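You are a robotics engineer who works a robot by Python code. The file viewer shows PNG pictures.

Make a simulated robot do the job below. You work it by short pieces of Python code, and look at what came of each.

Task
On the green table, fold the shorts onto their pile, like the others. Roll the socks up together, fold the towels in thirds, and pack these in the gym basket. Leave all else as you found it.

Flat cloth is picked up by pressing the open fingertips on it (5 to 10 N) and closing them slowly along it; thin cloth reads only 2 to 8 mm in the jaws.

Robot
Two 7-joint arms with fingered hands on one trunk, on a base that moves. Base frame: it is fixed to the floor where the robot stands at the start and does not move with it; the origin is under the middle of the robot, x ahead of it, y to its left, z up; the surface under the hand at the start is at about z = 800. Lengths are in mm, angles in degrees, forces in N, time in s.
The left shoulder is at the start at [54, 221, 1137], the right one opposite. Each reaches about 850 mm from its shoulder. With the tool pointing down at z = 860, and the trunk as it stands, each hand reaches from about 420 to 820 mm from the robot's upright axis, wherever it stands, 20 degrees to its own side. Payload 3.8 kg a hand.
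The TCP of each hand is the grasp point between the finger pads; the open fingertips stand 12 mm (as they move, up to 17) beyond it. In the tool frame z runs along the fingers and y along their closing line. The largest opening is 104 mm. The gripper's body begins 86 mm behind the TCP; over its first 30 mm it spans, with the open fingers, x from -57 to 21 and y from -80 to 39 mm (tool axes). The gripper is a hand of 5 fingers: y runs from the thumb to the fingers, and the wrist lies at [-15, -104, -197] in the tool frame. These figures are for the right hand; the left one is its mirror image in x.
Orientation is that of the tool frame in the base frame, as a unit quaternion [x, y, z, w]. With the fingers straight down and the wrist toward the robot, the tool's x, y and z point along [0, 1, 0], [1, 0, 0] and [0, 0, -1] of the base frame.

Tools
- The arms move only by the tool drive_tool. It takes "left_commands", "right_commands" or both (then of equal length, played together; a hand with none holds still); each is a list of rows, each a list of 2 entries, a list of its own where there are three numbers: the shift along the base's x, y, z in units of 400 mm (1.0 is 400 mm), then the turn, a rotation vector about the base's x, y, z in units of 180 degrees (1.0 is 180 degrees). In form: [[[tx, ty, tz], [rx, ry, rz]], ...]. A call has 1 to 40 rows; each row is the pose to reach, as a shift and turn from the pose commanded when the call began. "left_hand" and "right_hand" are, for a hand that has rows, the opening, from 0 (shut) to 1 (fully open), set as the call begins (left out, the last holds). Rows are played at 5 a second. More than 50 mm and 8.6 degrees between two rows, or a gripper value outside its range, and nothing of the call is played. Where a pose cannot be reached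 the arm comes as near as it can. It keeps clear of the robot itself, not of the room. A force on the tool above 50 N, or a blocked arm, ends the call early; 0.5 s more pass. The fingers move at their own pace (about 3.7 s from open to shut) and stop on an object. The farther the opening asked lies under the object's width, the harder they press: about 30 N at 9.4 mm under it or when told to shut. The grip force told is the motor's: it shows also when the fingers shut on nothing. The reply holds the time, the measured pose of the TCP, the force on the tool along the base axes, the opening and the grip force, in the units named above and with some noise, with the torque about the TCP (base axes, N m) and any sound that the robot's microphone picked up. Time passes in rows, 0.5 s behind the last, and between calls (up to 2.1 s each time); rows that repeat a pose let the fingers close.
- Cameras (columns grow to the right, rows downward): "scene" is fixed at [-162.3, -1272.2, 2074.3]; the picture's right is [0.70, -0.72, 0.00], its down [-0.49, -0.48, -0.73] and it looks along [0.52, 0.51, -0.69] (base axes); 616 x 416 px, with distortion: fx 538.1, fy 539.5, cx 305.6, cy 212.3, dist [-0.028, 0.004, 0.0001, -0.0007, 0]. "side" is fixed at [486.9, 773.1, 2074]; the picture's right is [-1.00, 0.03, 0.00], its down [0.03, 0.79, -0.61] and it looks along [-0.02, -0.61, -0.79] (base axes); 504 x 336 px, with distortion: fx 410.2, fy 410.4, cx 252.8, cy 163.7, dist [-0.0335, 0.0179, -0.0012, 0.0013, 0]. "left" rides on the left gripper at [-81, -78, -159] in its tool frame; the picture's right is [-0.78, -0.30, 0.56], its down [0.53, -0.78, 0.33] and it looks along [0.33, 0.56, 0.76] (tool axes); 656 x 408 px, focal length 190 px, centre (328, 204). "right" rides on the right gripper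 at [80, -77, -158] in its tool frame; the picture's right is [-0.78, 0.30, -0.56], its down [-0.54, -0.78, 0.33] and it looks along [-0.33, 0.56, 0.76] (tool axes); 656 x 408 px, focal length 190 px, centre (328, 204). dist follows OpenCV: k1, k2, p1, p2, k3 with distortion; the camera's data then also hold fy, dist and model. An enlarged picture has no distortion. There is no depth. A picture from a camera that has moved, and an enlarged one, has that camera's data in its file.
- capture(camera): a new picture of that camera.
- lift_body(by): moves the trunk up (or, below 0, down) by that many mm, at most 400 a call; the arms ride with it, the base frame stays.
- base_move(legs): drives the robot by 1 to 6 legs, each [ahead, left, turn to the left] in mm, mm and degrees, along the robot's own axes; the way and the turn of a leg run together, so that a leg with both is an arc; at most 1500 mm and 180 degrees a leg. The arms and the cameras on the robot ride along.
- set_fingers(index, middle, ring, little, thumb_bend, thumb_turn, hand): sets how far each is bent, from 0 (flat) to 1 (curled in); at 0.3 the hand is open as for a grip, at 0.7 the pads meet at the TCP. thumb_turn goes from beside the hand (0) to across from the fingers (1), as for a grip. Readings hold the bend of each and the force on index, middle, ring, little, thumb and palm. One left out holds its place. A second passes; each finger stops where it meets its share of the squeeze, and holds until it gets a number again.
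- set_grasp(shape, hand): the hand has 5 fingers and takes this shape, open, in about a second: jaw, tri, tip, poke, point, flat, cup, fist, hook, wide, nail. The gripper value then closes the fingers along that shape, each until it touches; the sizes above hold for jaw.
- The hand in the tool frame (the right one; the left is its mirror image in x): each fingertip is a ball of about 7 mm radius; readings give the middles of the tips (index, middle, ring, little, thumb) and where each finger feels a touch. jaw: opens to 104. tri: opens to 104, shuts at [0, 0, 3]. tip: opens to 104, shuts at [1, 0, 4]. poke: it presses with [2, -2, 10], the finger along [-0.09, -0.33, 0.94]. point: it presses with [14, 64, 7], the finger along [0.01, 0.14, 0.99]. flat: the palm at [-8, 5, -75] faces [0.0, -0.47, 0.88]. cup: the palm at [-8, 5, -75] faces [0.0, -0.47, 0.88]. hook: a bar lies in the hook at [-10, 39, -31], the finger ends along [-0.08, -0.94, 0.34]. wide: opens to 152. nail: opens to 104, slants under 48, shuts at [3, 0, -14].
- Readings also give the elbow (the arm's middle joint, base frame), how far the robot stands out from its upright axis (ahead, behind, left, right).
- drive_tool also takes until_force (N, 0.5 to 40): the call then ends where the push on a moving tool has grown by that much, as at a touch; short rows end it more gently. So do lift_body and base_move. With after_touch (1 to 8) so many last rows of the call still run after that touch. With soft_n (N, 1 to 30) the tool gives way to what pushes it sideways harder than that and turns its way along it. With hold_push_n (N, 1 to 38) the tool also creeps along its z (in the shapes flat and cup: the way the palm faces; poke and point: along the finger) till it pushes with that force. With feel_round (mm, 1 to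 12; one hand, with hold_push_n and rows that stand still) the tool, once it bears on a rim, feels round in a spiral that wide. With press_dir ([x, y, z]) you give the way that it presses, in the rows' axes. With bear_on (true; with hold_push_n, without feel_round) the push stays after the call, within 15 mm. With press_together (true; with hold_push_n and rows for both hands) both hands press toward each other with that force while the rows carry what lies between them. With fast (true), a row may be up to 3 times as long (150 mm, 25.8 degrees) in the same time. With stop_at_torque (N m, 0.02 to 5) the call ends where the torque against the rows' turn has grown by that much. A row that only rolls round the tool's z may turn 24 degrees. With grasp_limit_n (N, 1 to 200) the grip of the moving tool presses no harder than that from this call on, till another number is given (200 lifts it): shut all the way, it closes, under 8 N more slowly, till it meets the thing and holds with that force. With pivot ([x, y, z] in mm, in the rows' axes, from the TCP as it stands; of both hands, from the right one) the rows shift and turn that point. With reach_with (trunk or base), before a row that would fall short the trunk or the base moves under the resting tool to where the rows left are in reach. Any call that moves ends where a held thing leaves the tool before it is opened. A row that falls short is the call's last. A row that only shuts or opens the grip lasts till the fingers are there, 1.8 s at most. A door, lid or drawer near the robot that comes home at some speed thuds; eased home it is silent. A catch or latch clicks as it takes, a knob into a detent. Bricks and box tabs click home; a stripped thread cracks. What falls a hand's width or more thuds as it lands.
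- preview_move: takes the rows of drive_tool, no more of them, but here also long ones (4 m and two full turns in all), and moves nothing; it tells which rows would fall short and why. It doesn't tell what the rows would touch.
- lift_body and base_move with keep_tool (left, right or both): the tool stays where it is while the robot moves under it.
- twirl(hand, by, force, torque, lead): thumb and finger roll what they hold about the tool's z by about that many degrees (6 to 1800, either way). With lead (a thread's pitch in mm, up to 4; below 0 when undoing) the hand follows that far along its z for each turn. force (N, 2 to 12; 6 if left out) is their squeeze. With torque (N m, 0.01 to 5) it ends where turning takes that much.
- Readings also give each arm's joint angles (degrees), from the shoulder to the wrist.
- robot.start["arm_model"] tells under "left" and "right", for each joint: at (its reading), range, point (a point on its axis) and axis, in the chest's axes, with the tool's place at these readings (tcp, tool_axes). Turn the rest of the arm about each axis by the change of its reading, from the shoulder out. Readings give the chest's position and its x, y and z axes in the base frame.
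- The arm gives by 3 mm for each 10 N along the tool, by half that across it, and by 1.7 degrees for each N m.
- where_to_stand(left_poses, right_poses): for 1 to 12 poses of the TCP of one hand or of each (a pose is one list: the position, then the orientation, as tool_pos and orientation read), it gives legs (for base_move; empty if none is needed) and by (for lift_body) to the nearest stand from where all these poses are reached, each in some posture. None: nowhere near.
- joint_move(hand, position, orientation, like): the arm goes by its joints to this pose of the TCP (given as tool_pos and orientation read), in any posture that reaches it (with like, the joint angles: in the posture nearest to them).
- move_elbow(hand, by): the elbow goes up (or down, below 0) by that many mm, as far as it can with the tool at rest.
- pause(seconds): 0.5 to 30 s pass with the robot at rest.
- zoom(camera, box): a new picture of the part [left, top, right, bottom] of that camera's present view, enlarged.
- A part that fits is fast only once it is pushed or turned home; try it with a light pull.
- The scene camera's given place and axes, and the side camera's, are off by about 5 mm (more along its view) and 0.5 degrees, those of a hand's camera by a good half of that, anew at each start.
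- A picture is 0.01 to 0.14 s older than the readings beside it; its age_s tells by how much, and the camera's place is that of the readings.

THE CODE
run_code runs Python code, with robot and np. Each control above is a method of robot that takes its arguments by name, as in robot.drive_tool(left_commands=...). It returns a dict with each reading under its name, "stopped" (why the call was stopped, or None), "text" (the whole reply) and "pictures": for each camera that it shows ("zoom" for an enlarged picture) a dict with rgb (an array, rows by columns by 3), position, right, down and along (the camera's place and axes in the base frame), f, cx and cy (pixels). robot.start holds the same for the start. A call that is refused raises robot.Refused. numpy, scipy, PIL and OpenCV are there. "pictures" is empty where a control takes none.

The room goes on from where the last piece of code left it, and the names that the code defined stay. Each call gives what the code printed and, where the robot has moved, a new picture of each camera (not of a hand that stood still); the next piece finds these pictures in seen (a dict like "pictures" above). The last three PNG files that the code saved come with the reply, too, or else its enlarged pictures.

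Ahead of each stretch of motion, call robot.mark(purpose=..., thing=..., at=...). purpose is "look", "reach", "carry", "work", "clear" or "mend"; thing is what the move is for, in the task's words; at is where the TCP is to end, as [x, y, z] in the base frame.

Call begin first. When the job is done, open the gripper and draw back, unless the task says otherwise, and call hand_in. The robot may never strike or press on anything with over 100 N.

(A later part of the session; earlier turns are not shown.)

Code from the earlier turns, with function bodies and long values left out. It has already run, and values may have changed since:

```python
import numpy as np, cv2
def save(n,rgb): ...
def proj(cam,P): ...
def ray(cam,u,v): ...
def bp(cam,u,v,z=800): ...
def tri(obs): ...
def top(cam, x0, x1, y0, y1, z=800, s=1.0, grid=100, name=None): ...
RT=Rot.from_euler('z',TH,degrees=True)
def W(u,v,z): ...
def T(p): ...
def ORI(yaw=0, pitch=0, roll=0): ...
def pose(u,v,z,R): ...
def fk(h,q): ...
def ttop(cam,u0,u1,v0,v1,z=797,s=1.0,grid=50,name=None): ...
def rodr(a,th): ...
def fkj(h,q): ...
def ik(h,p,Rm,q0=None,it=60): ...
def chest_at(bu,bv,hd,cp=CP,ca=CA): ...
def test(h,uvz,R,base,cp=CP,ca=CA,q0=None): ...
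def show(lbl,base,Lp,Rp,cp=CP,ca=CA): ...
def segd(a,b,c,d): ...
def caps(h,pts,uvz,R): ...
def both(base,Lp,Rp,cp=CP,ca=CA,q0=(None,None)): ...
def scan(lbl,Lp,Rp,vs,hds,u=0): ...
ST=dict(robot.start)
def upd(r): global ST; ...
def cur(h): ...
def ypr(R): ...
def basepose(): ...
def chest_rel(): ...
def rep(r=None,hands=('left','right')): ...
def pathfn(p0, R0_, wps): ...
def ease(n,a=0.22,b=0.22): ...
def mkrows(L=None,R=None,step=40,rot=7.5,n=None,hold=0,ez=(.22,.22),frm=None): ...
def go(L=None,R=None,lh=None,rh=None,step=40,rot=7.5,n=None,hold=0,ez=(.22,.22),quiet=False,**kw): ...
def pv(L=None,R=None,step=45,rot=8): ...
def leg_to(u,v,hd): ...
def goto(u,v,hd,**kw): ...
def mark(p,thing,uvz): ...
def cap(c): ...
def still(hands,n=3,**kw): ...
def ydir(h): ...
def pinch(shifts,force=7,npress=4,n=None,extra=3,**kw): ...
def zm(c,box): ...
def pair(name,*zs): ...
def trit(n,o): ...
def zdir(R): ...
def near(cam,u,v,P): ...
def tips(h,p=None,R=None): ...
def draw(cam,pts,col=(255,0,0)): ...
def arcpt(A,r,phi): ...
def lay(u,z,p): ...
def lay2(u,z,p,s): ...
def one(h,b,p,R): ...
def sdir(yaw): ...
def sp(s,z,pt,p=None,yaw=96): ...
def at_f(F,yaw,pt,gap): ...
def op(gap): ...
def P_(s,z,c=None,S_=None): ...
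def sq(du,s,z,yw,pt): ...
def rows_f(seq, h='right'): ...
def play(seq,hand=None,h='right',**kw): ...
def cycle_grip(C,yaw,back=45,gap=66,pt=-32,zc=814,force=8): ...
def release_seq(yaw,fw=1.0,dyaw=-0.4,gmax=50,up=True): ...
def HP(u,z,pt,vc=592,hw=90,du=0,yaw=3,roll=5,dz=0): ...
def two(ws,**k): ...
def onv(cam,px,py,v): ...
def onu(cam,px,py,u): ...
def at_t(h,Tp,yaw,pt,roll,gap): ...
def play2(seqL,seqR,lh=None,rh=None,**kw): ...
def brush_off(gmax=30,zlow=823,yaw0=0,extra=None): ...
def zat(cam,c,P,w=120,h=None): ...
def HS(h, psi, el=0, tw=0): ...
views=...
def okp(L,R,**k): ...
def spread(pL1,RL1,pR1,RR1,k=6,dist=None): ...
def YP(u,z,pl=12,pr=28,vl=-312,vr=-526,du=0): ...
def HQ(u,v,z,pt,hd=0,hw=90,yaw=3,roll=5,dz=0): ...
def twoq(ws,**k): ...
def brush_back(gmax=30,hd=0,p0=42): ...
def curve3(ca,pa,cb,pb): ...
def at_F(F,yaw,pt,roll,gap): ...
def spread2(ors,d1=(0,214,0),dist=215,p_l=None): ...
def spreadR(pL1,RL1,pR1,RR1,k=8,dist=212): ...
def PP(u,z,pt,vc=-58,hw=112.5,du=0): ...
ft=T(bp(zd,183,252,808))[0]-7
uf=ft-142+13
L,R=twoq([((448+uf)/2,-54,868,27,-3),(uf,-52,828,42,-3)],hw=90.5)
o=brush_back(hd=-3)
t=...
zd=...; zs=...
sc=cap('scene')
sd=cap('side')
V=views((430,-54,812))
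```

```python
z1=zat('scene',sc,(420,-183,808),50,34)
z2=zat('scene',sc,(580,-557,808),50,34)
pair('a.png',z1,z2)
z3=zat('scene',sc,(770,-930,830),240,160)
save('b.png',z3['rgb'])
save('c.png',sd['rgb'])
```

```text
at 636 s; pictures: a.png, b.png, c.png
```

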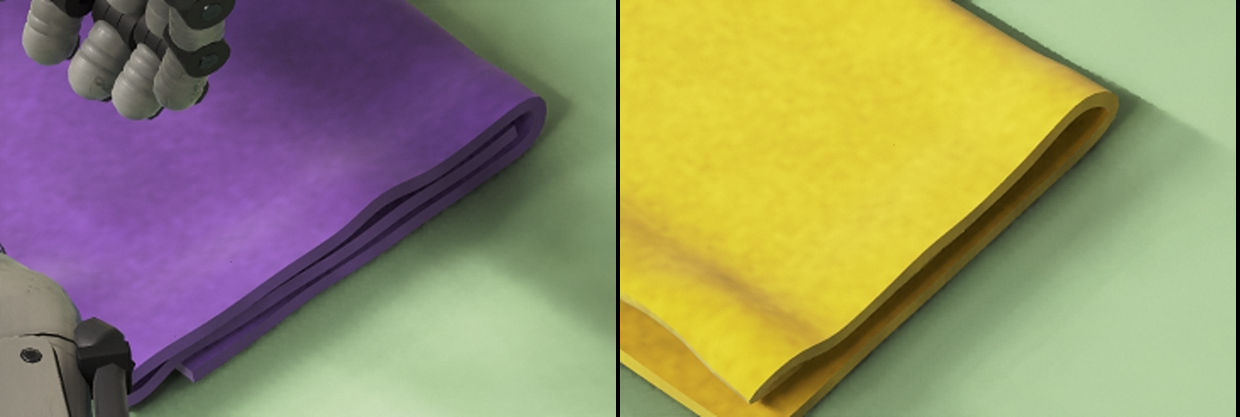

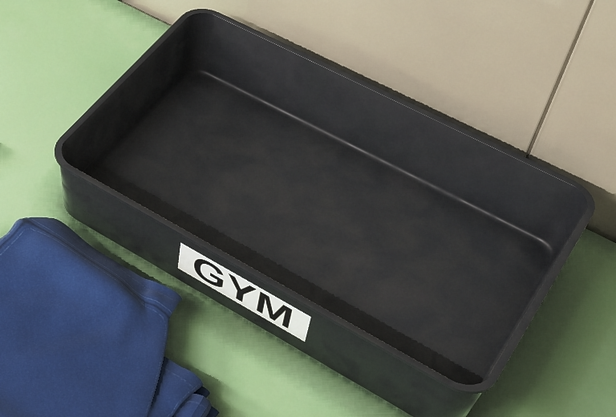

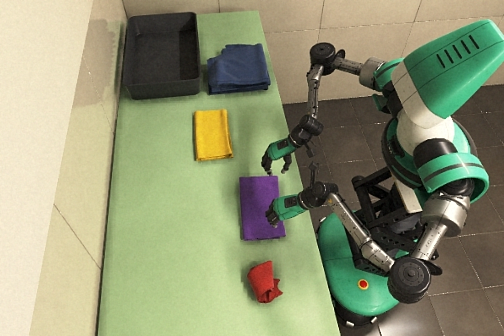

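```python
print(ST['right_fingertips'],ST['left_fingertips'])
print({k:ST[k] for k in ST if 'stand' in k or 'reach' in k or 'out' in k})
print([k for k in ST])
for base in [(15,-850,0),(30,-850,0)]:
  for (u,z,pt) in [(595,1035,0),(595,1035,-10),(660,1030,-5),(660,915,-15),(660,915,-25),(720,885,-10),(720,885,0),(760,830,0),(770,825,5),(780,825,10),(790,825,15),(800,830,20),(810,860,20),(820,900,25)]:
    Lp,Rp=HQ(u,-850,z,pt)
    q,e,mg,pts=test('right',*Rp,base)
    print(base[0],(u,z,pt),both(base,Lp,Rp),np.round(q).astype(int),round(e,1))
```

```text
[[6.0, 22.6, 4.9], [-11.3, 22.2, 4.2], [-27.8, 21.3, 0.9], [-41.7, 24.6, -12.4], [0.2, -23.3, 2.2]] [[-6.1, 22.9, 3.8], [10.9, 22.3, 3.7], [26.8, 22.1, -0.3], [43.5, 23.3, -12.3], [0.2, -22.8, 2.0]]
{'stands out': [550.0, 370.0, 500.0, 490.0], "left joints allow a turn about the tool's z of": [220.0, -110.0], "right joints allow a turn about the tool's z of": [100.0, -230.0], 'right hand out of reach, approached as far as the arm can': 'row 1', 'left hand out of reach, approached as far as the arm can': 'row 1'}
['stopped', 'text', 'clock', 'left_tool_pos', 'left_orientation', 'left_force', 'left_moment', 'left_finger_gap', 'left_gripper_force', 'left_shape', 'left_bend', 'left_finger forces', 'left_fingertips', 'left_joint angles', 'left_elbow', 'right_tool_pos', 'right_orientation', 'right_force', 'right_moment', 'right_finger_gap', 'right_gripper_force', 'right_shape', 'right_bend', 'right_finger forces', 'right_fingertips', 'right_joint angles', 'right_elbow', 'trunk travel left (down, up)', 'robot x, y, heading', 'stands out', 'chest position', 'chest axes', 'pictures', 'arm_model', "left joints allow a turn about the tool's z of", "right joints allow a turn about the tool's z of", 'stopped in row 9 (left hand)', 'left_mean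 force', 'right_mean force', 'right_touch', 'right_still pressing with', 'stopped in row 8 (left hand)', 'right hand out of reach, approached as far as the arm can', 'cut short', 'left hand out of reach, approached as far as the arm can']
15 (595, 1035, 0) (33, 35, 6) [ 99  40 -75 100  65 -80  58] 0.0
15 (595, 1035, -10) (31, 32, 5) [104  36 -80  90  77 -83  52] 0.0
15 (660, 1030, -5) (34, 35, 6) [ 99  29 -73  77  67 -80  44] 0.0
15 (660, 915, -15) (35, 37, 4) [ 87  24 -72  66  65 -78  38] 0.0
15 (660, 915, -25) (30, 32, 2) [ 92  15 -74  49  74 -83  29] 0.0
15 (720, 885, -10) (34, 36, 5) [ 84  13 -64  46  56 -69  28] 0.0
15 (720, 885, 0) (41, 43, 6) [ 78  20 -62  63  46 -65  37] 0.0
15 (760, 830, 0) (30, 31, 6) [ 78   8 -61  37  47 -53  27] 0.0
15 (770, 825, 5) (31, 33, 7) [ 76  10 -61  40  42 -48  30] 0.0
15 (780, 825, 10) (31, 34, 6) [ 74  11 -61  42  37 -44  34] 0.0
15 (790, 825, 15) (32, 34, 6) [ 73  11 -61  44  31 -39  39] 0.0
15 (800, 830, 20) (32, 35, 5) [ 72  12 -61  44  24 -35  45] 0.0
15 (810, 860, 20) (31, 34, 5) [ 75  11 -61  43  28 -37  41] 0.0
15 (820, 900, 25) (33, 36, 4) [ 76  13 -60  47  23 -37  46] 0.0
30 (595, 1035, 0) (33, 34, 6) [100  42 -76 104  65 -81  60] 0.0
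30 (595, 1035, -10) (31, 32, 5) [105  38 -81  94  77 -83  54] 0.0
30 (660, 1030, -5) (33, 35, 6) [ 99  31 -74  81  68 -80  47] 0.0
30 (660, 915, -15) (35, 37, 4) [ 87  27 -73  72  66 -78  41] 0.0
30 (660, 915, -25) (30, 32, 2) [ 92  19 -76  56  76 -83  33] 0.0
30 (720, 885, -10) (38, 40, 5) [ 83  17 -65  54  56 -71  32] 0.0
30 (720, 885, 0) (43, 46, 6) [ 76  23 -62  69  45 -66  40] 0.0
30 (760, 830, 0) (34, 36, 6) [ 76  13 -61  47  44 -56  31] 0.0
30 (770, 825, 5) (34, 37, 7) [ 74  14 -61  49  39 -51  34] 0.0
30 (780, 825, 10) (35, 38, 6) [ 72  15 -61  51  34 -47  38] 0.0
30 (790, 825, 15) (35, 38, 6) [ 70  15 -61  52  28 -42  43] 0.0
30 (800, 830, 20) (35, 38, 5) [ 69  15 -60  53  21 -38  48] 0.0
30 (810, 860, 20) (34, 37, 5) [ 72  14 -60  51  25 -40  45] 0.0
30 (820, 900, 25) (35, 39, 4) [ 74  16 -59  55  20 -40  48] 0.0
at 636 s; pictures: none, as the robot has not moved
```

```python
def scoop_pose(edge,vc,hd,gap=52,inside=52,pt=-7,zt=816.,dz=0,hw=90):
    n=np.array([-np.sin(np.radians(hd)),np.cos(np.radians(hd)),0]); S=sdir(hd)
    C=np.array([edge,vc,zt+dz])+S*inside
    return at_t('left',C+hw*n,hd-3,pt,-5,gap),at_t('right',C-hw*n,hd+3,pt,5,gap)
Lp,Rp=scoop_pose(496.5,-54,-2.9,dz=32)
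print(Lp[0],Rp[0])
t=okp([Lp],[Rp]); print(t)
if 'every row' in t:
    mark('reach','purple towel',Rp[0])
    r=go([Lp],[Rp],lh=op(52),rh=op(52),step=26,n=6)
    print(tips('left').round(1),tips('right').round(1))
    cl=cap('left'); cr=cap('right'); sd=cap('side')
    a=ttop(cl,330,560,-220,110,z=812,s=2.0); b=ttop(cr,330,560,-220,110,z=812,s=2.0); c=ttop(sd,330,560,-220,110,z=812,s=2.0)
    pair('a.png',a,b)
    V=views((480,-54,812)); pair('b.png',V['scene'],V['side'])
```

```text
[482.1  35.  847. ] [ 473.1 -141.1  847. ]
every row is in reach
left [482.2  35.5 847.9] ypr [-5.9 -7.  -5.1] F [-0.6  1.4  0.1] gap 51.2 gf 0.1 ff [0.0, 0.1, 0.0, 0.0, 0.0, 0.0] q [ 86  36 -88  88  60 -61  54] elb [ 181.  316. 1090.]
right [ 473.1 -141.   847.3] ypr [-0.  -6.8  5. ] F [0.1 0.7 0.1] gap 49.6 gf 0.1 ff [0.0, 0.0, 0.0, 0.0, 0.0, 0.0] q [ 86  36 -88  91  56 -64  63] elb [ 180. -424. 1091.]
t 638.8 base [-116.9  -55.1    0. ] chest [  11.2    2.2 1149.4] snd []
[[513.3  25.4 840.9]
 [514.9  42.2 839.6]
 [517.5  58.2 841. ]
 [523.5  75.3 851.2]
 [448.1  38.8 849.2]] [[ 505.  -134.8  839.6]
 [ 505.8 -151.8  838.8]
 [ 505.3 -167.5  840.7]
 [ 509.6 -182.9  851.6]
 [ 439.1 -141.1  848.6]]
at 639 s; pictures: scene, right, left, side, a.png, b.png
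```

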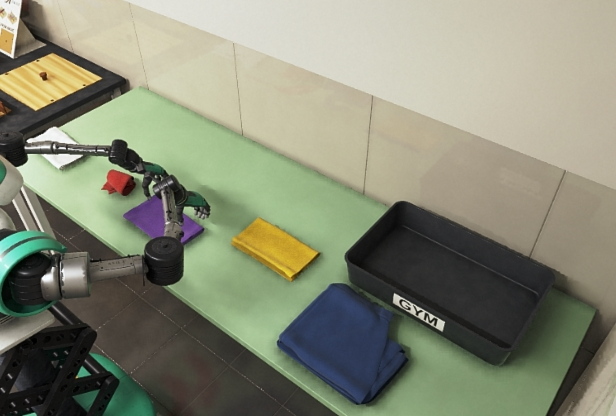

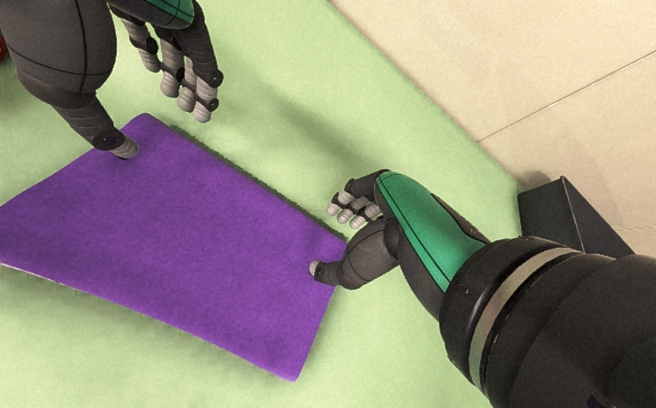

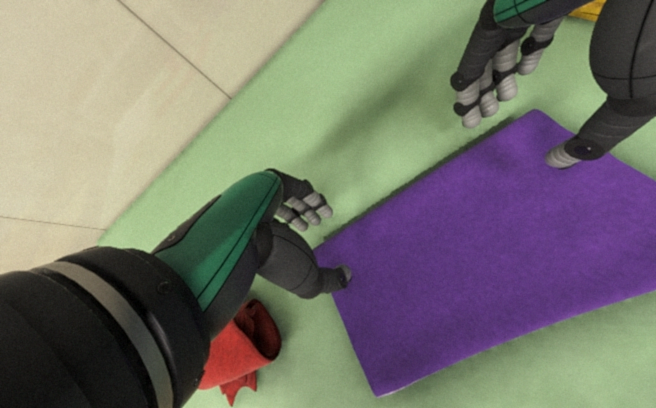

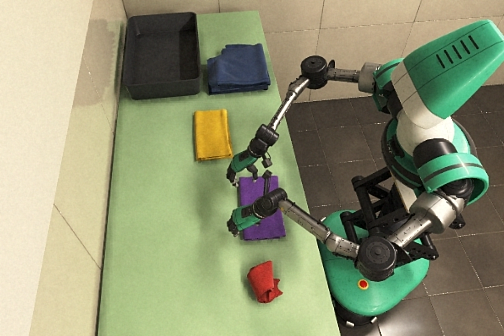

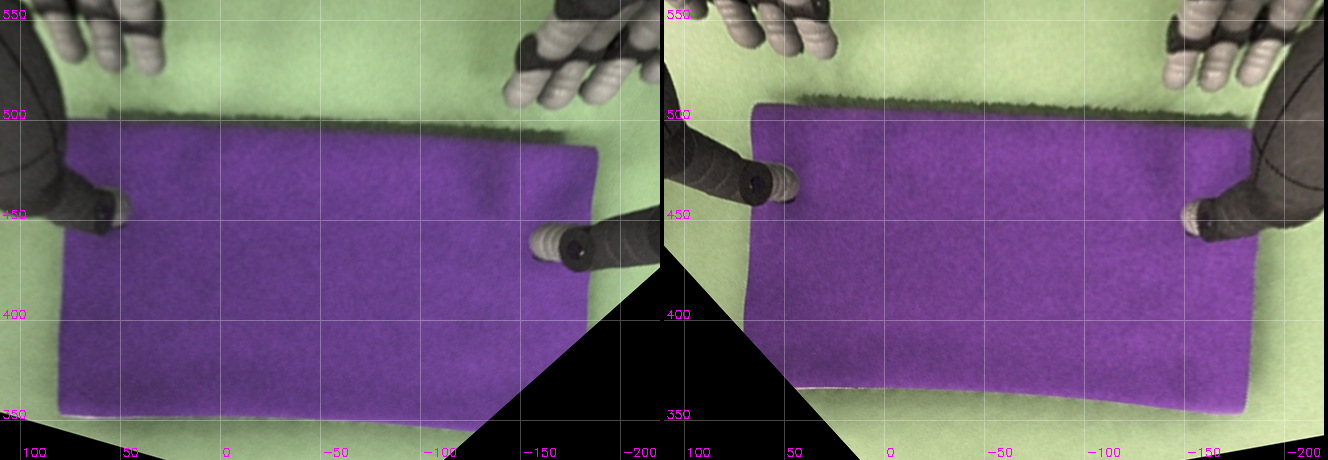

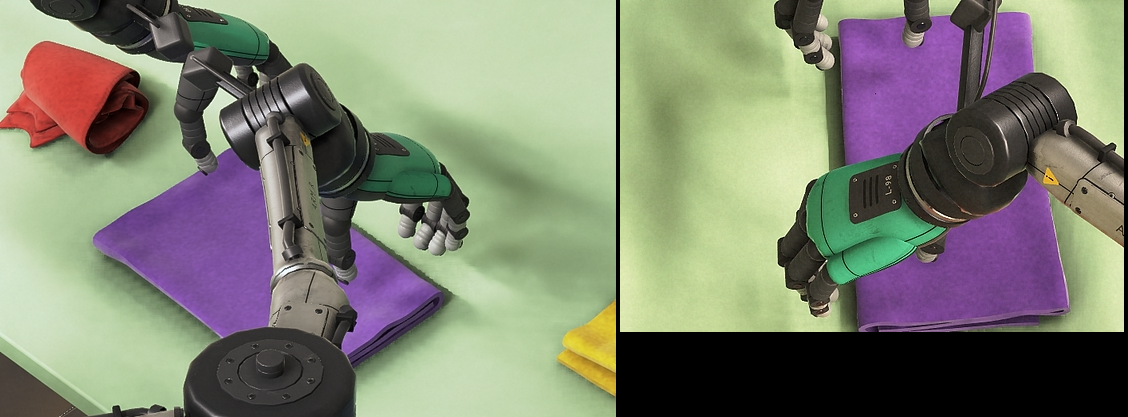

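```python
Lp,Rp=scoop_pose(500,-54,-2.9,dz=-3)
Lm,Rm=scoop_pose(500,-54,-2.9,dz=12)
mark('reach','purple towel',Rp[0])
r=go([Lm,Lp],[Rm,Rp],step=8,n=6,until_force=5,ez=(0.1,0.3))
print(r['stopped'])
print(tips('left').round(1),tips('right').round(1))
V=views((480,-54,812)); pair('b.png',V['scene'],V['side']); pair('c.png',V['left'],V['right'])
```

```text
STOPPED: stopped in row 6 (right hand): the force on the tool changed by as much as was asked; the commanded pose now lies on the row's line, as far along as the tool got
left [485.2  35.  814.3] ypr [-5.9 -7.  -5.1] F [-0.  -0.2  1.5] gap 51.6 gf 0.1 ff [0.0, 0.2, 0.0, 0.0, 0.0, 0.1] q [ 83  34 -88  84  57 -58  53] elb [ 183.  308. 1075.]
right [ 477.3 -141.5  815.9] ypr [ 0.3 -7.1  4.9] F [ 0.3 -0.   2. ] gap 51.6 gf 0.1 ff [0.0, 1.0, 0.0, 0.1, 0.0, 0.0] q [ 83  34 -89  87  54 -61  62] elb [ 181. -416. 1076.]
t 641.2 base [-116.9  -55.1    0. ] chest [  10.7    2.  1149.2] snd []
stopped in row 6 (right hand): the force on the tool changed by as much as was asked; the commanded pose now lies on the row's line, as far along as the tool got
[[516.4  24.9 807.3]
 [517.9  41.7 806. ]
 [520.6  57.7 807.4]
 [526.6  74.8 817.6]
 [451.2  38.3 815.6]] [[ 509.1 -135.2  808. ]
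 [ 510.  -152.2  807.3]
 [ 509.5 -167.9  809.2]
 [ 514.1 -183.3  820.1]
 [ 443.2 -141.9  817.4]]
at 641 s; pictures: scene, right, left, side, b.png, c.png
```

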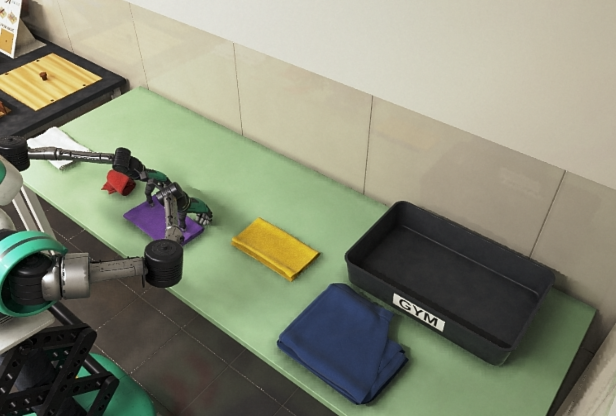

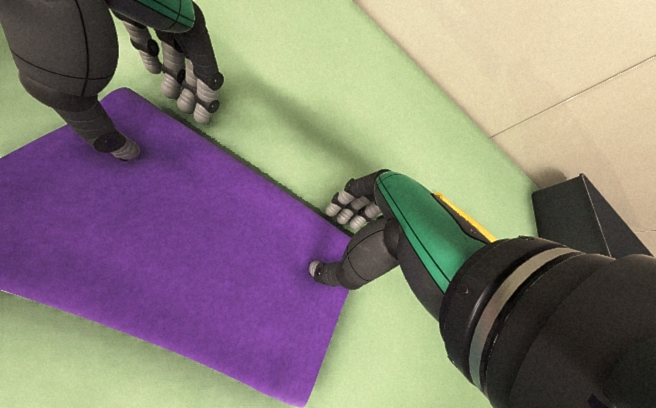

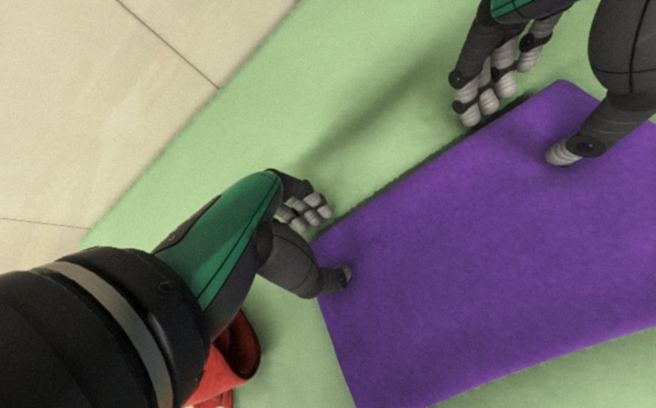

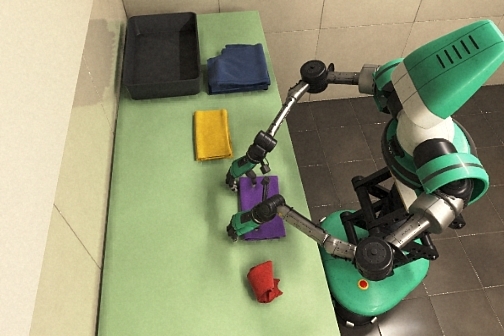

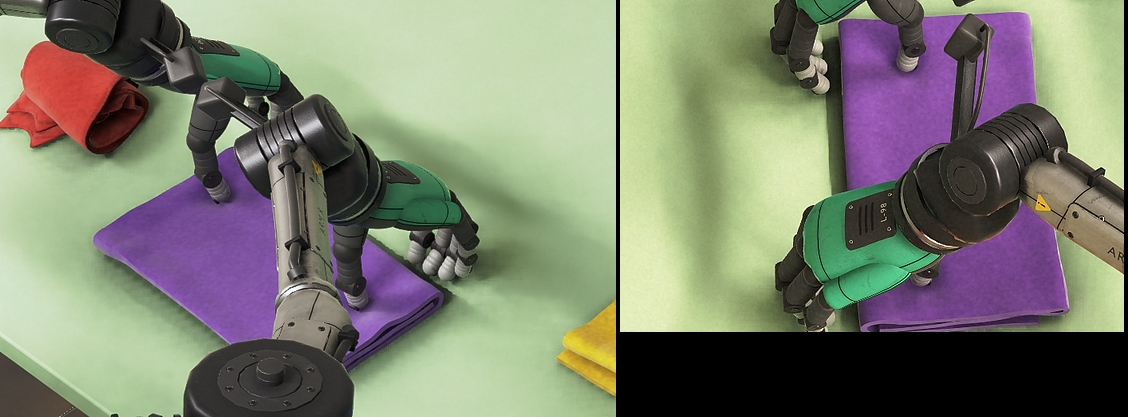

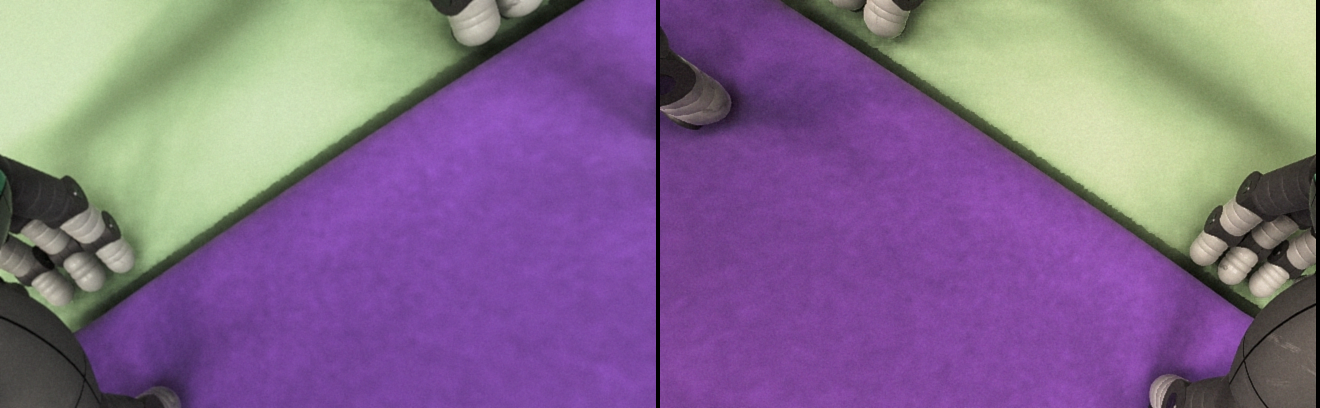

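```python
def refF(h):
    return tips(h)[:2].mean(0)
def rot_about(h,P,R):
    p,R0_=cur(h); d=(RT.inv()*R0_).inv().apply(np.array(P)-p)
    return (np.array(P)-(RT.inv()*R).apply(d),R)
hd=-2.9
sq={}
for h,sg in (('left',-1),('right',1)):
    F=refF(h); sq[h]=[rot_about(h,F,ORI(hd+3*sg,pt,5*sg)) for pt in (-5.5,-4,-3.5,-3.5)]
mark('work','purple towel',sq['right'][-1][0])
r=play2(sq['left'],sq['right'],hold_push_n=6)
print(tips('left').round(1),tips('right').round(1))
```

```text
left [484.7  34.8 813.3] ypr [-5.7 -4.1 -5.1] F [-0.6 -0.   5.6] gap 51.6 gf 0.1 ff [0.0, 0.0, 0.0, 0.1, 0.0, 0.0] q [ 82  36 -88  87  53 -56  57] elb [ 178.  314. 1072.]
right [ 475.3 -141.   814.6] ypr [ 0.1 -4.   4.9] F [ 0.4 -0.8  6.5] gap 51.2 gf 0.0 ff [0.0, 0.1, 0.0, 0.1, 0.0, 0.0] q [ 82  36 -90  90  49 -60  66] elb [ 177. -422. 1073.]
t 642.3 base [-116.9  -55.1    0. ] chest [   9.8    1.9 1149.3] snd []
[[516.3  25.  807.9]
 [517.7  41.7 806.5]
 [520.2  57.8 808. ]
 [525.6  75.  818.4]
 [450.8  38.5 814. ]] [[ 507.5 -134.8  808.4]
 [ 508.3 -151.8  807.7]
 [ 507.7 -167.6  809.6]
 [ 511.5 -183.   820.7]
 [ 442.8 -142.1  814.4]]
at 642 s; pictures: scene, right, side
```

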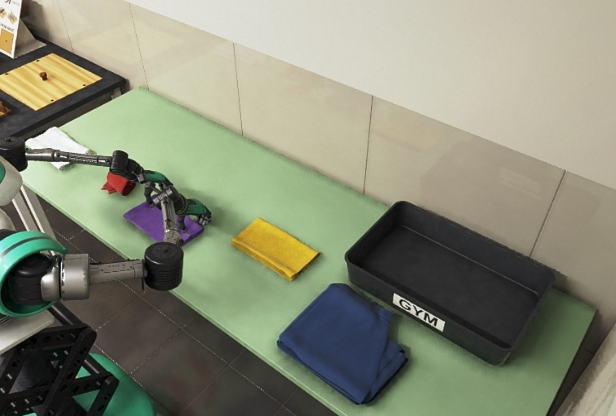

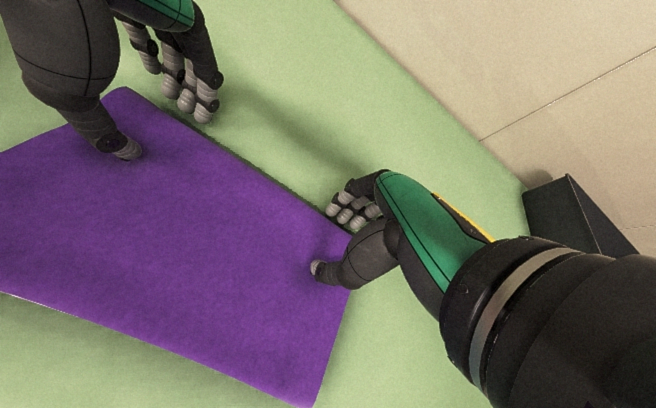

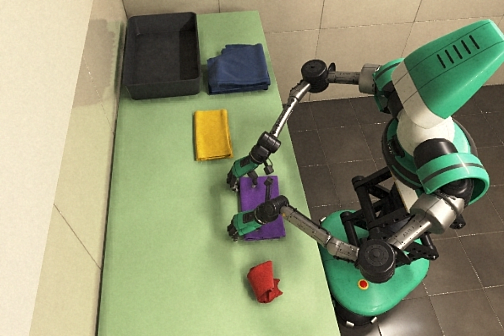

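```python
def scoop_close(hd,gend=12,delta=5.2,extra=3,force=6,limit=15):
    sq={}
    for h,sg in (('left',-1),('right',1)):
        T0=tips(h)[4]; g0=ST[h+'_finger_gap']; n=int(np.ceil((52-gend)/5.6)); s=[]
        p,R=cur(h); pt0=-4
        off=p-at_t(h,T0,hd+3*sg,pt0,5*sg,g0)[0]
        for i in range(n+extra):
            g=max(gend,g0-5.6*(i+1)); pt=-np.degrees(np.arcsin(delta/(g+14)))-3*max(0,(30-g)/18)
            pp,RR=at_t(h,T0,hd+3*sg,pt,5*sg,g); s.append((pp+off,RR))
        sq[h]=s
    return play2(sq['left'],sq['right'],lh=0.,rh=0.,hold_push_n=force,grasp_limit_n=limit)
r=scoop_close(hd)
print(tips('left').round(1),tips('right').round(1))
V=views((460,-54,812)); pair('b.png',V['scene'],V['side']); pair('c.png',V['left'],V['right'])
z1=zat('scene',cap('scene'),(440,-183,815),60,40); save('a.png',z1['rgb'])
```

```text
left [464.6  36.3 811.6] ypr [ -6.2 -14.2  -5.2] F [-0.  -0.3  5. ] gap 0.8 gf 14.4 ff [0.0, 0.0, 0.1, 0.1, 0.0, 0.0] q [ 82  34 -87  83  64 -63  48] elb [ 184.  305. 1075.]
right [ 455.5 -139.8  813.7] ypr [ -0.2 -14.4   5.2] F [-1.   0.5  5.4] gap 0.0 gf 15.1 ff [0.0, 0.0, 0.0, 0.0, 0.1, 0.0] q [ 83  34 -88  86  61 -66  58] elb [ 182. -413. 1076.]
t 645.0 base [-117.   -55.1    0. ] chest [   9.8    2.2 1149.3] snd []
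[[463.1  25.3 808.2]
 [469.2  45.6 806.4]
 [468.4  63.3 808.5]
 [474.1  78.5 819.4]
 [445.4  35.  814.5]] [[ 460.  -134.4  807.5]
 [ 459.8 -151.4  807.5]
 [ 456.6 -167.6  810.3]
 [ 459.6 -182.6  821.6]
 [ 439.1 -140.4  814.7]]
at 645 s; pictures: scene, right, left, side, b.png, c.png, a.png
```

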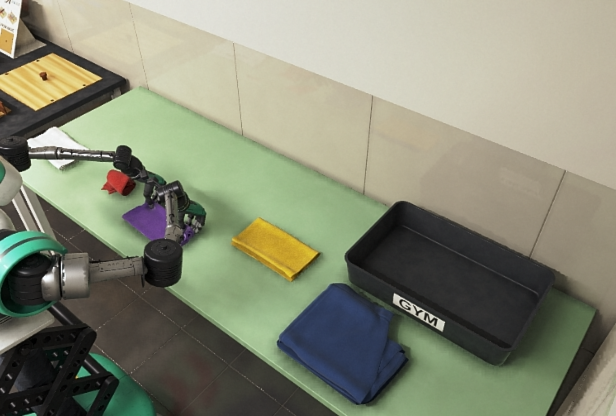

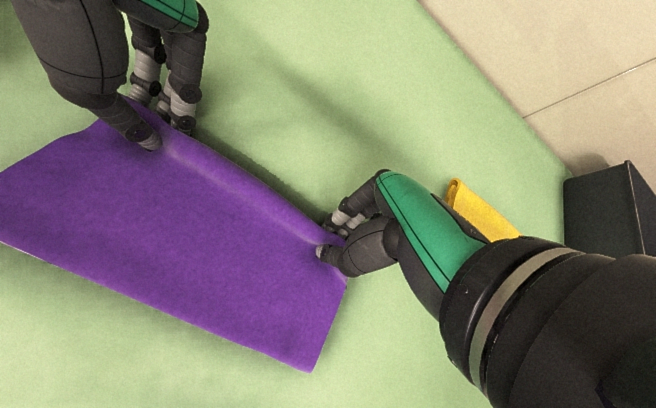

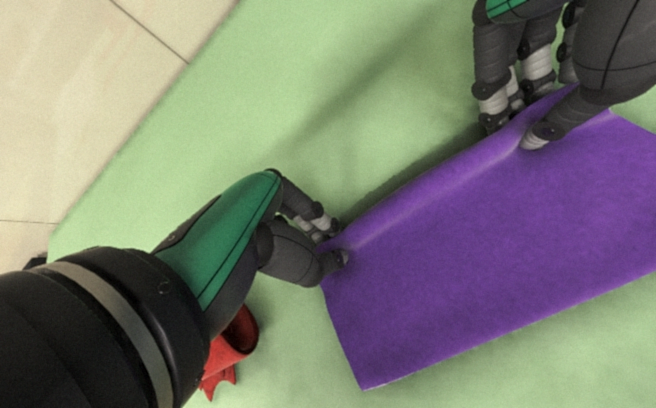

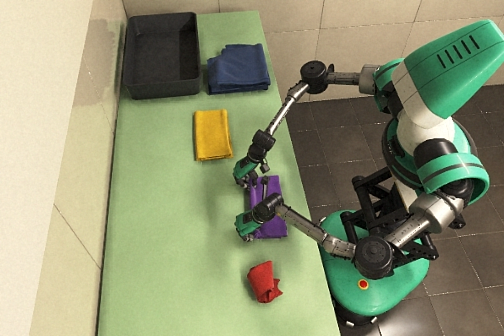

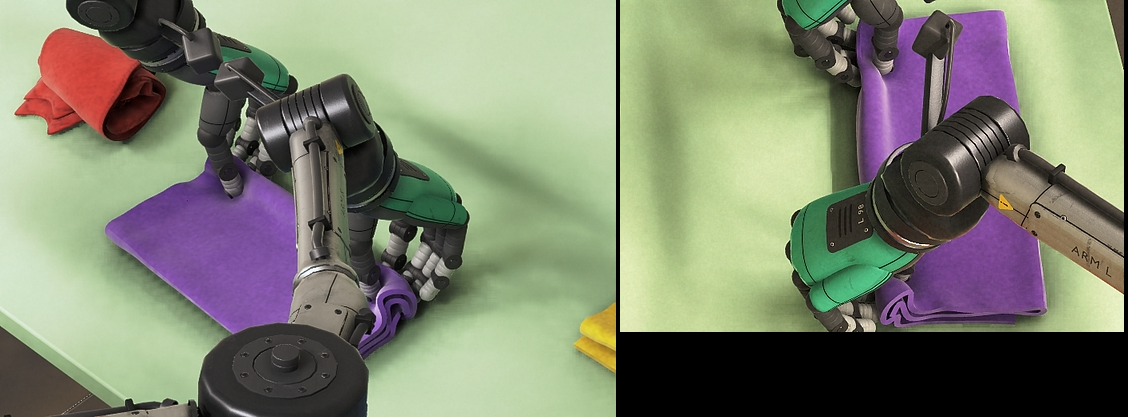

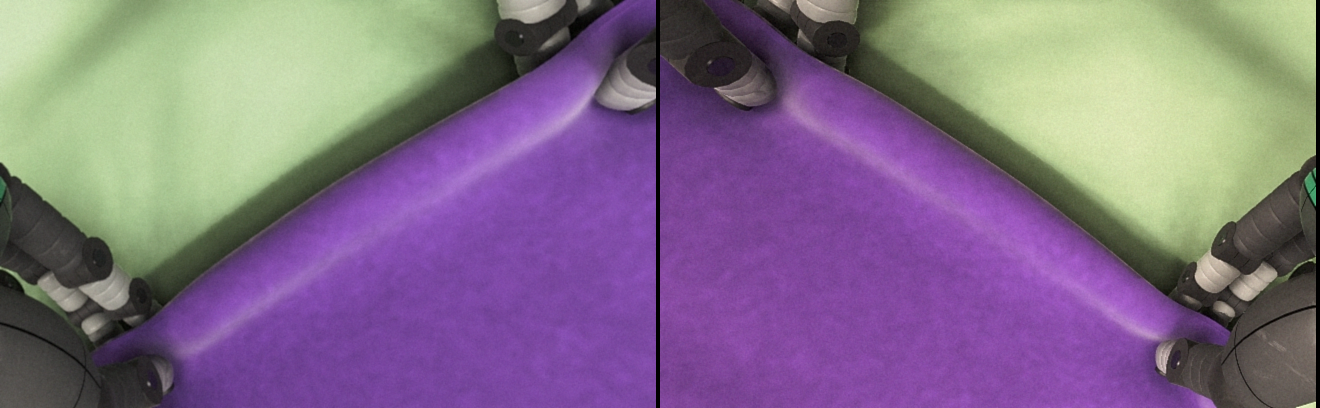

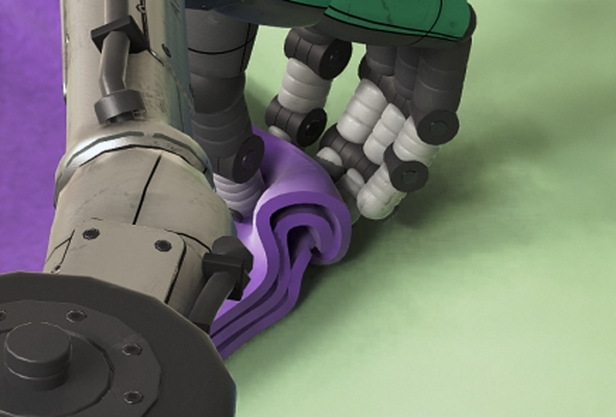

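```python
pl,Rl=cur('left'); pr,Rr=cur('right'); c=(pl+pr)/2; hw=np.linalg.norm((pl-pr)[:2])/2; print(c,hw)
L,R=twoq([(c[0]-6,c[1],845,-14,-2.9),(c[0]-22,c[1],900,-12,-2),(c[0]-15,c[1],960,-8,-1),(c[0]+5,c[1],1020,-5,0)],hw=hw)
t=okp(L,R); print(t)
if 'every row' in t:
    mark('carry','purple towel',R[-1][0])
    r=go(L,R,step=20,ez=(.3,.3))
    print(tips('left').round(1),tips('right').round(1))
    V=views((460,-54,960),ws=(150,130,300,300)); pair('b.png',V['scene'],V['side']); pair('c.png',V['left'],V['right'])
```

```text
[460.  -51.7 812.7] 88.17977375793161
every row is in reach
left [ 465.1   36.5 1016.6] ypr [-2.8 -5.2 -4.7] F [-0.  -1.1 -0.5] gap 0.0 gf 14.8 ff [0.0, 0.1, 0.1, 0.1, 0.0, 0.0] q [ 99  38 -78  95  68 -80  55] elb [ 181.  325. 1152.]
right [ 465.7 -141.4 1016.8] ypr [ 3.3 -4.8  4.9] F [ 0.3  0.7 -0.3] gap 0.0 gf 15.0 ff [0.1, 0.0, 0.0, 0.0, 0.1, 0.0] q [ 98  38 -78  95  68 -79  55] elb [ 181. -431. 1151.]
t 648.4 base [-116.9  -55.1    0. ] chest [  11.     2.1 1150.1] snd []
[[ 465.4   23.6 1012.9]
 [ 467.3   46.3 1009.7]
 [ 466.3   63.  1014. ]
 [ 470.2   79.3 1025.4]
 [ 446.8   33.1 1015.5]] [[ 470.9 -135.9 1011.4]
 [ 471.6 -152.6 1010.9]
 [ 468.6 -169.2 1013.8]
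 [ 470.3 -184.1 1025.5]
 [ 451.8 -141.3 1015.1]]
at 649 s; pictures: scene, right, left, side, b.png, c.png
```

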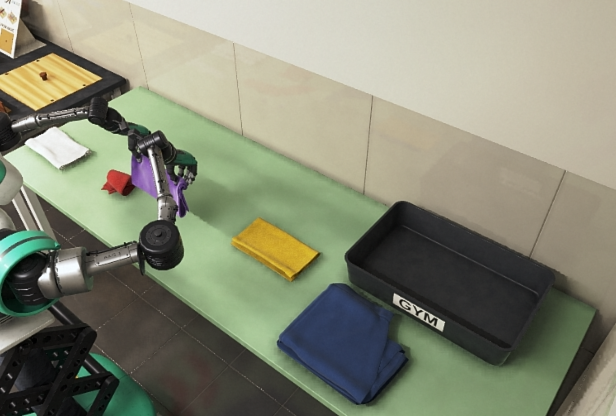

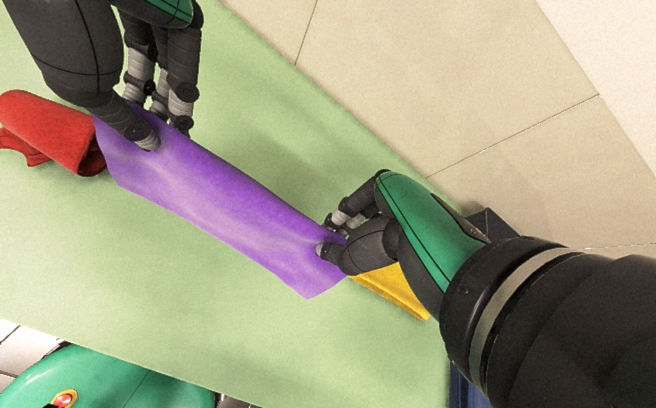

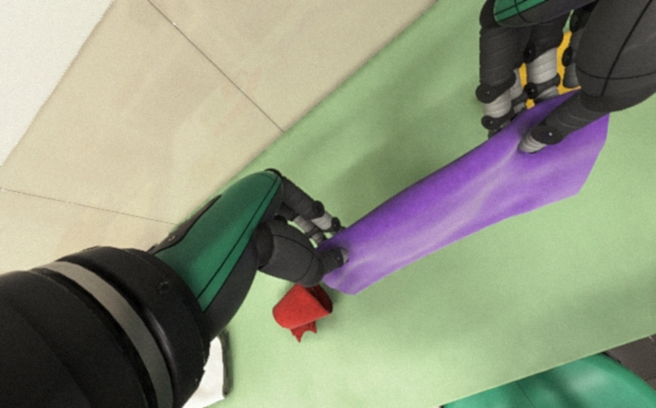

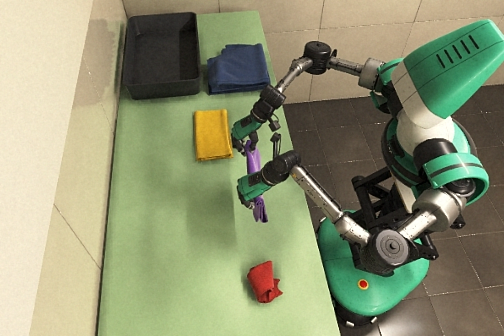

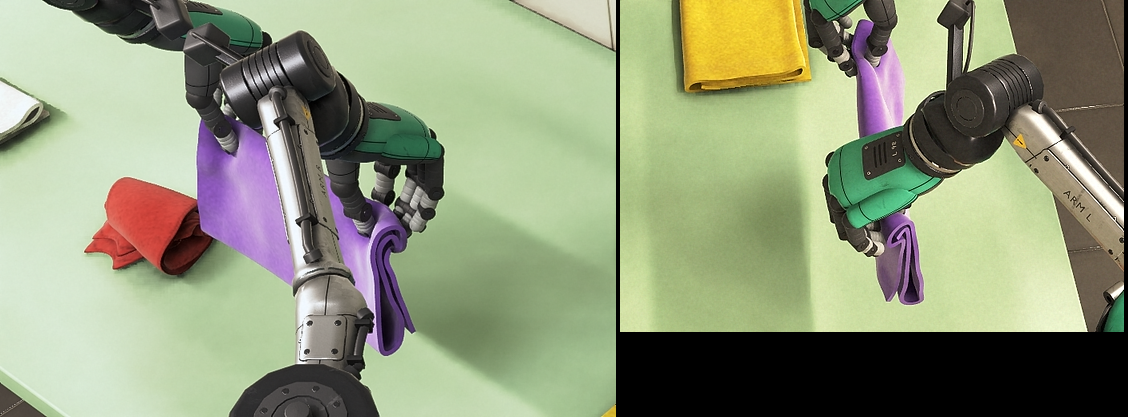

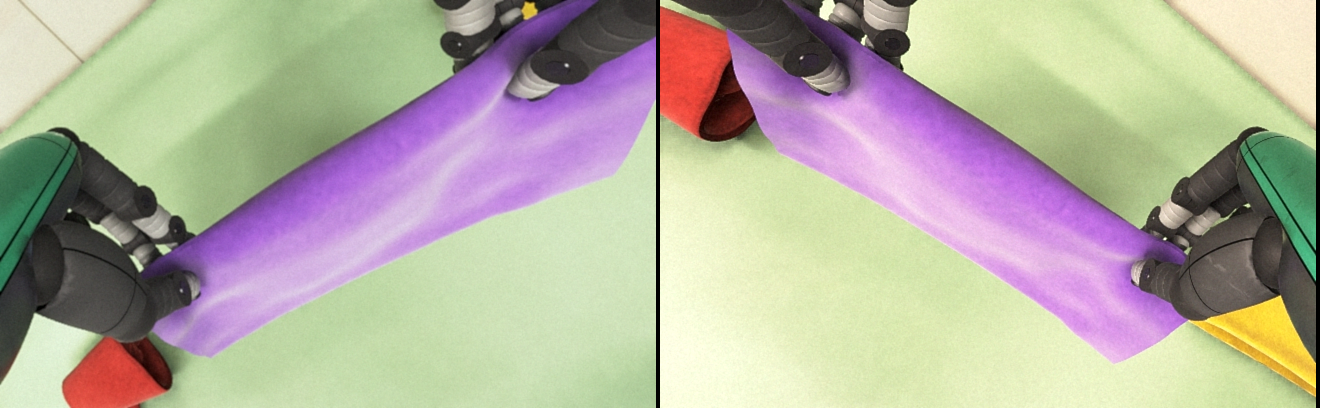

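```python
mark('carry','purple towel',(602,-955,1017))
r=goto(20,-868,0)
print(tips('left').round(1),tips('right').round(1))
pl,Rl=cur('left'); pr,Rr=cur('right'); c=(pl+pr)/2
V=views((c[0],c[1],960),ws=(170,110,300,300)); pair('b.png',V['scene'],V['side']); pair('c.png',V['left'],V['right'])
z1=zat('scene',cap('scene'),(c[0]-10,c[1]-128,970),90,60); save('a.png',z1['rgb'])
```

```text
left [ 599.4 -756.8 1016.8] ypr [-3.1 -5.1 -4.8] F [ 0.1 -1.1 -0.1] gap 0.0 gf 14.9 ff [0.0, 0.0, 0.1, 0.0, 0.0, 0.0] q [ 99  38 -78  95  68 -80  55] elb [ 316. -466. 1152.]
right [ 598.9 -934.3 1016.6] ypr [ 3.  -4.8  4.9] F [-0.   0.8 -0.6] gap 0.0 gf 14.6 ff [0.0, 0.0, 0.0, 0.0, 0.1, 0.1] q [ 98  38 -78  95  68 -79  55] elb [  312. -1223.  1151.]
t 653.5 base [  13.9 -842.9   -0.4] chest [  13.8   -0.8 1150.1] snd []
[[ 599.6 -769.6 1013.2]
 [ 601.7 -747.  1009.9]
 [ 600.8 -730.2 1014.2]
 [ 604.8 -714.  1025.5]
 [ 581.1 -760.1 1015.7]] [[ 604.2 -928.8 1011.2]
 [ 604.8 -945.5 1010.7]
 [ 601.7 -962.  1013.6]
 [ 603.4 -976.9 1025.3]
 [ 585.1 -934.1 1014.9]]
at 654 s; pictures: scene, right, left, side, b.png, c.png, a.png
```

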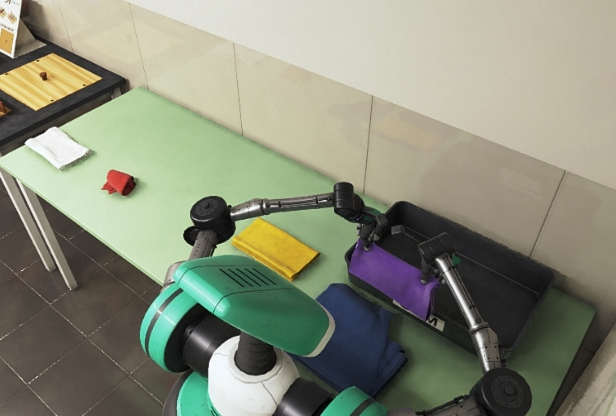

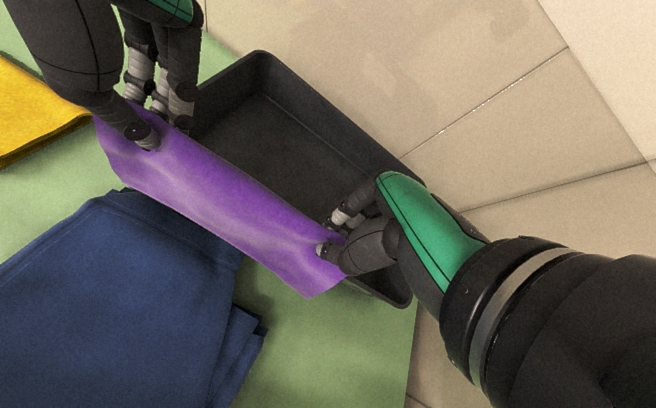

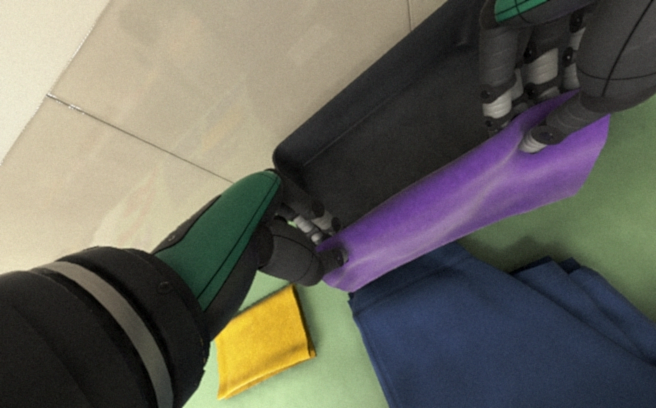

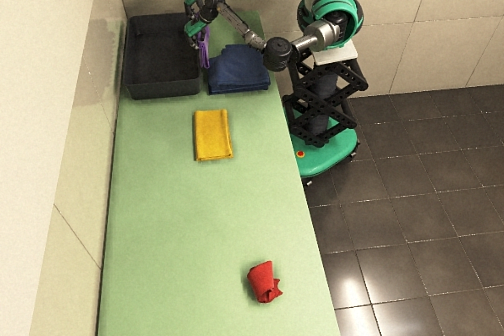

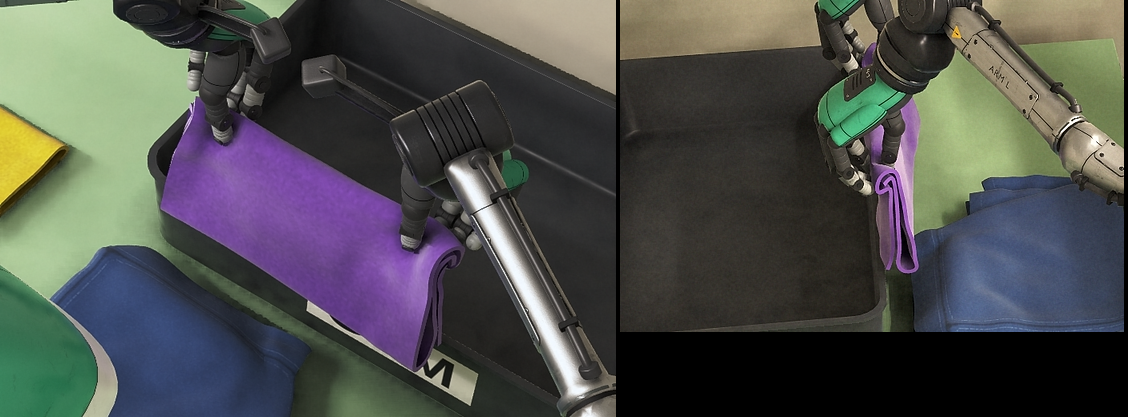

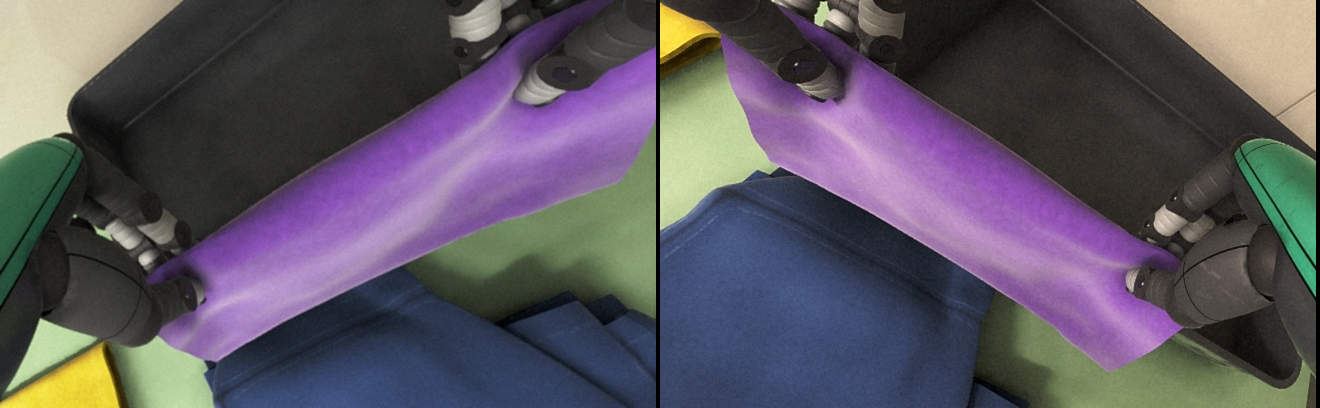

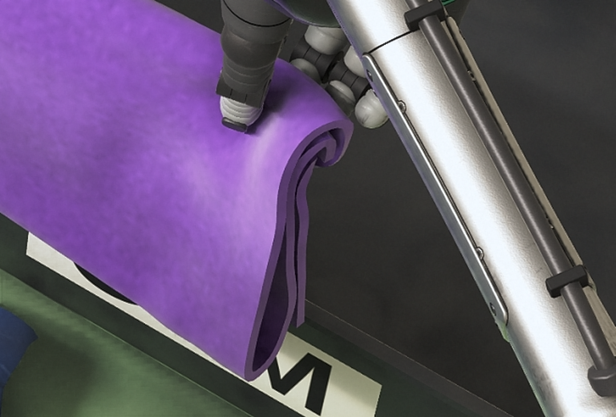

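```python
cl=cap('left'); cr=cap('right'); sd=cap('side'); sc=cap('scene')
import cv2
def drawpts(pic,P,col=(255,0,0)):
    im=np.ascontiguousarray(np.asarray(pic['rgb']).copy())
    for p in P:
        x,y=proj(pic,W(*p))[:2]; 
        if np.isfinite(x) and abs(x)<5000 and abs(y)<5000: cv2.circle(im,(int(round(x)),int(round(y))),2,col,-1)
    return im
a=ttop(cl,560,980,-1230,-630,z=898,s=1.0); b=ttop(cr,560,980,-1230,-630,z=898,s=1.0)
pair('a.png',a,b)
a=ttop(sd,560,980,-1230,-630,z=898,s=1.0); b=ttop(sc,560,980,-1230,-630,z=898,s=1.0)
pair('b.png',a,b)
z1=zat('scene',sc,(c[0]-10,c[1]-128,970),90,60)
z2=zat('side',sd,(c[0]-10,c[1]+128,970),60,45)
for nm,px in (('loop tip',(252,380)),('free tip',(299,326)),('top',(335,122))):
    print(nm,onv(z1,px[0],px[1],c[1]-130))
save('c.png',z2['rgb'])
```

```text
loop tip [ 567.9 -975.5  884.8]
free tip [ 607.3 -975.5  877.8]
top [ 584.5 -975.5 1027.4]
at 654 s; pictures: a.png, b.png, c.png
```

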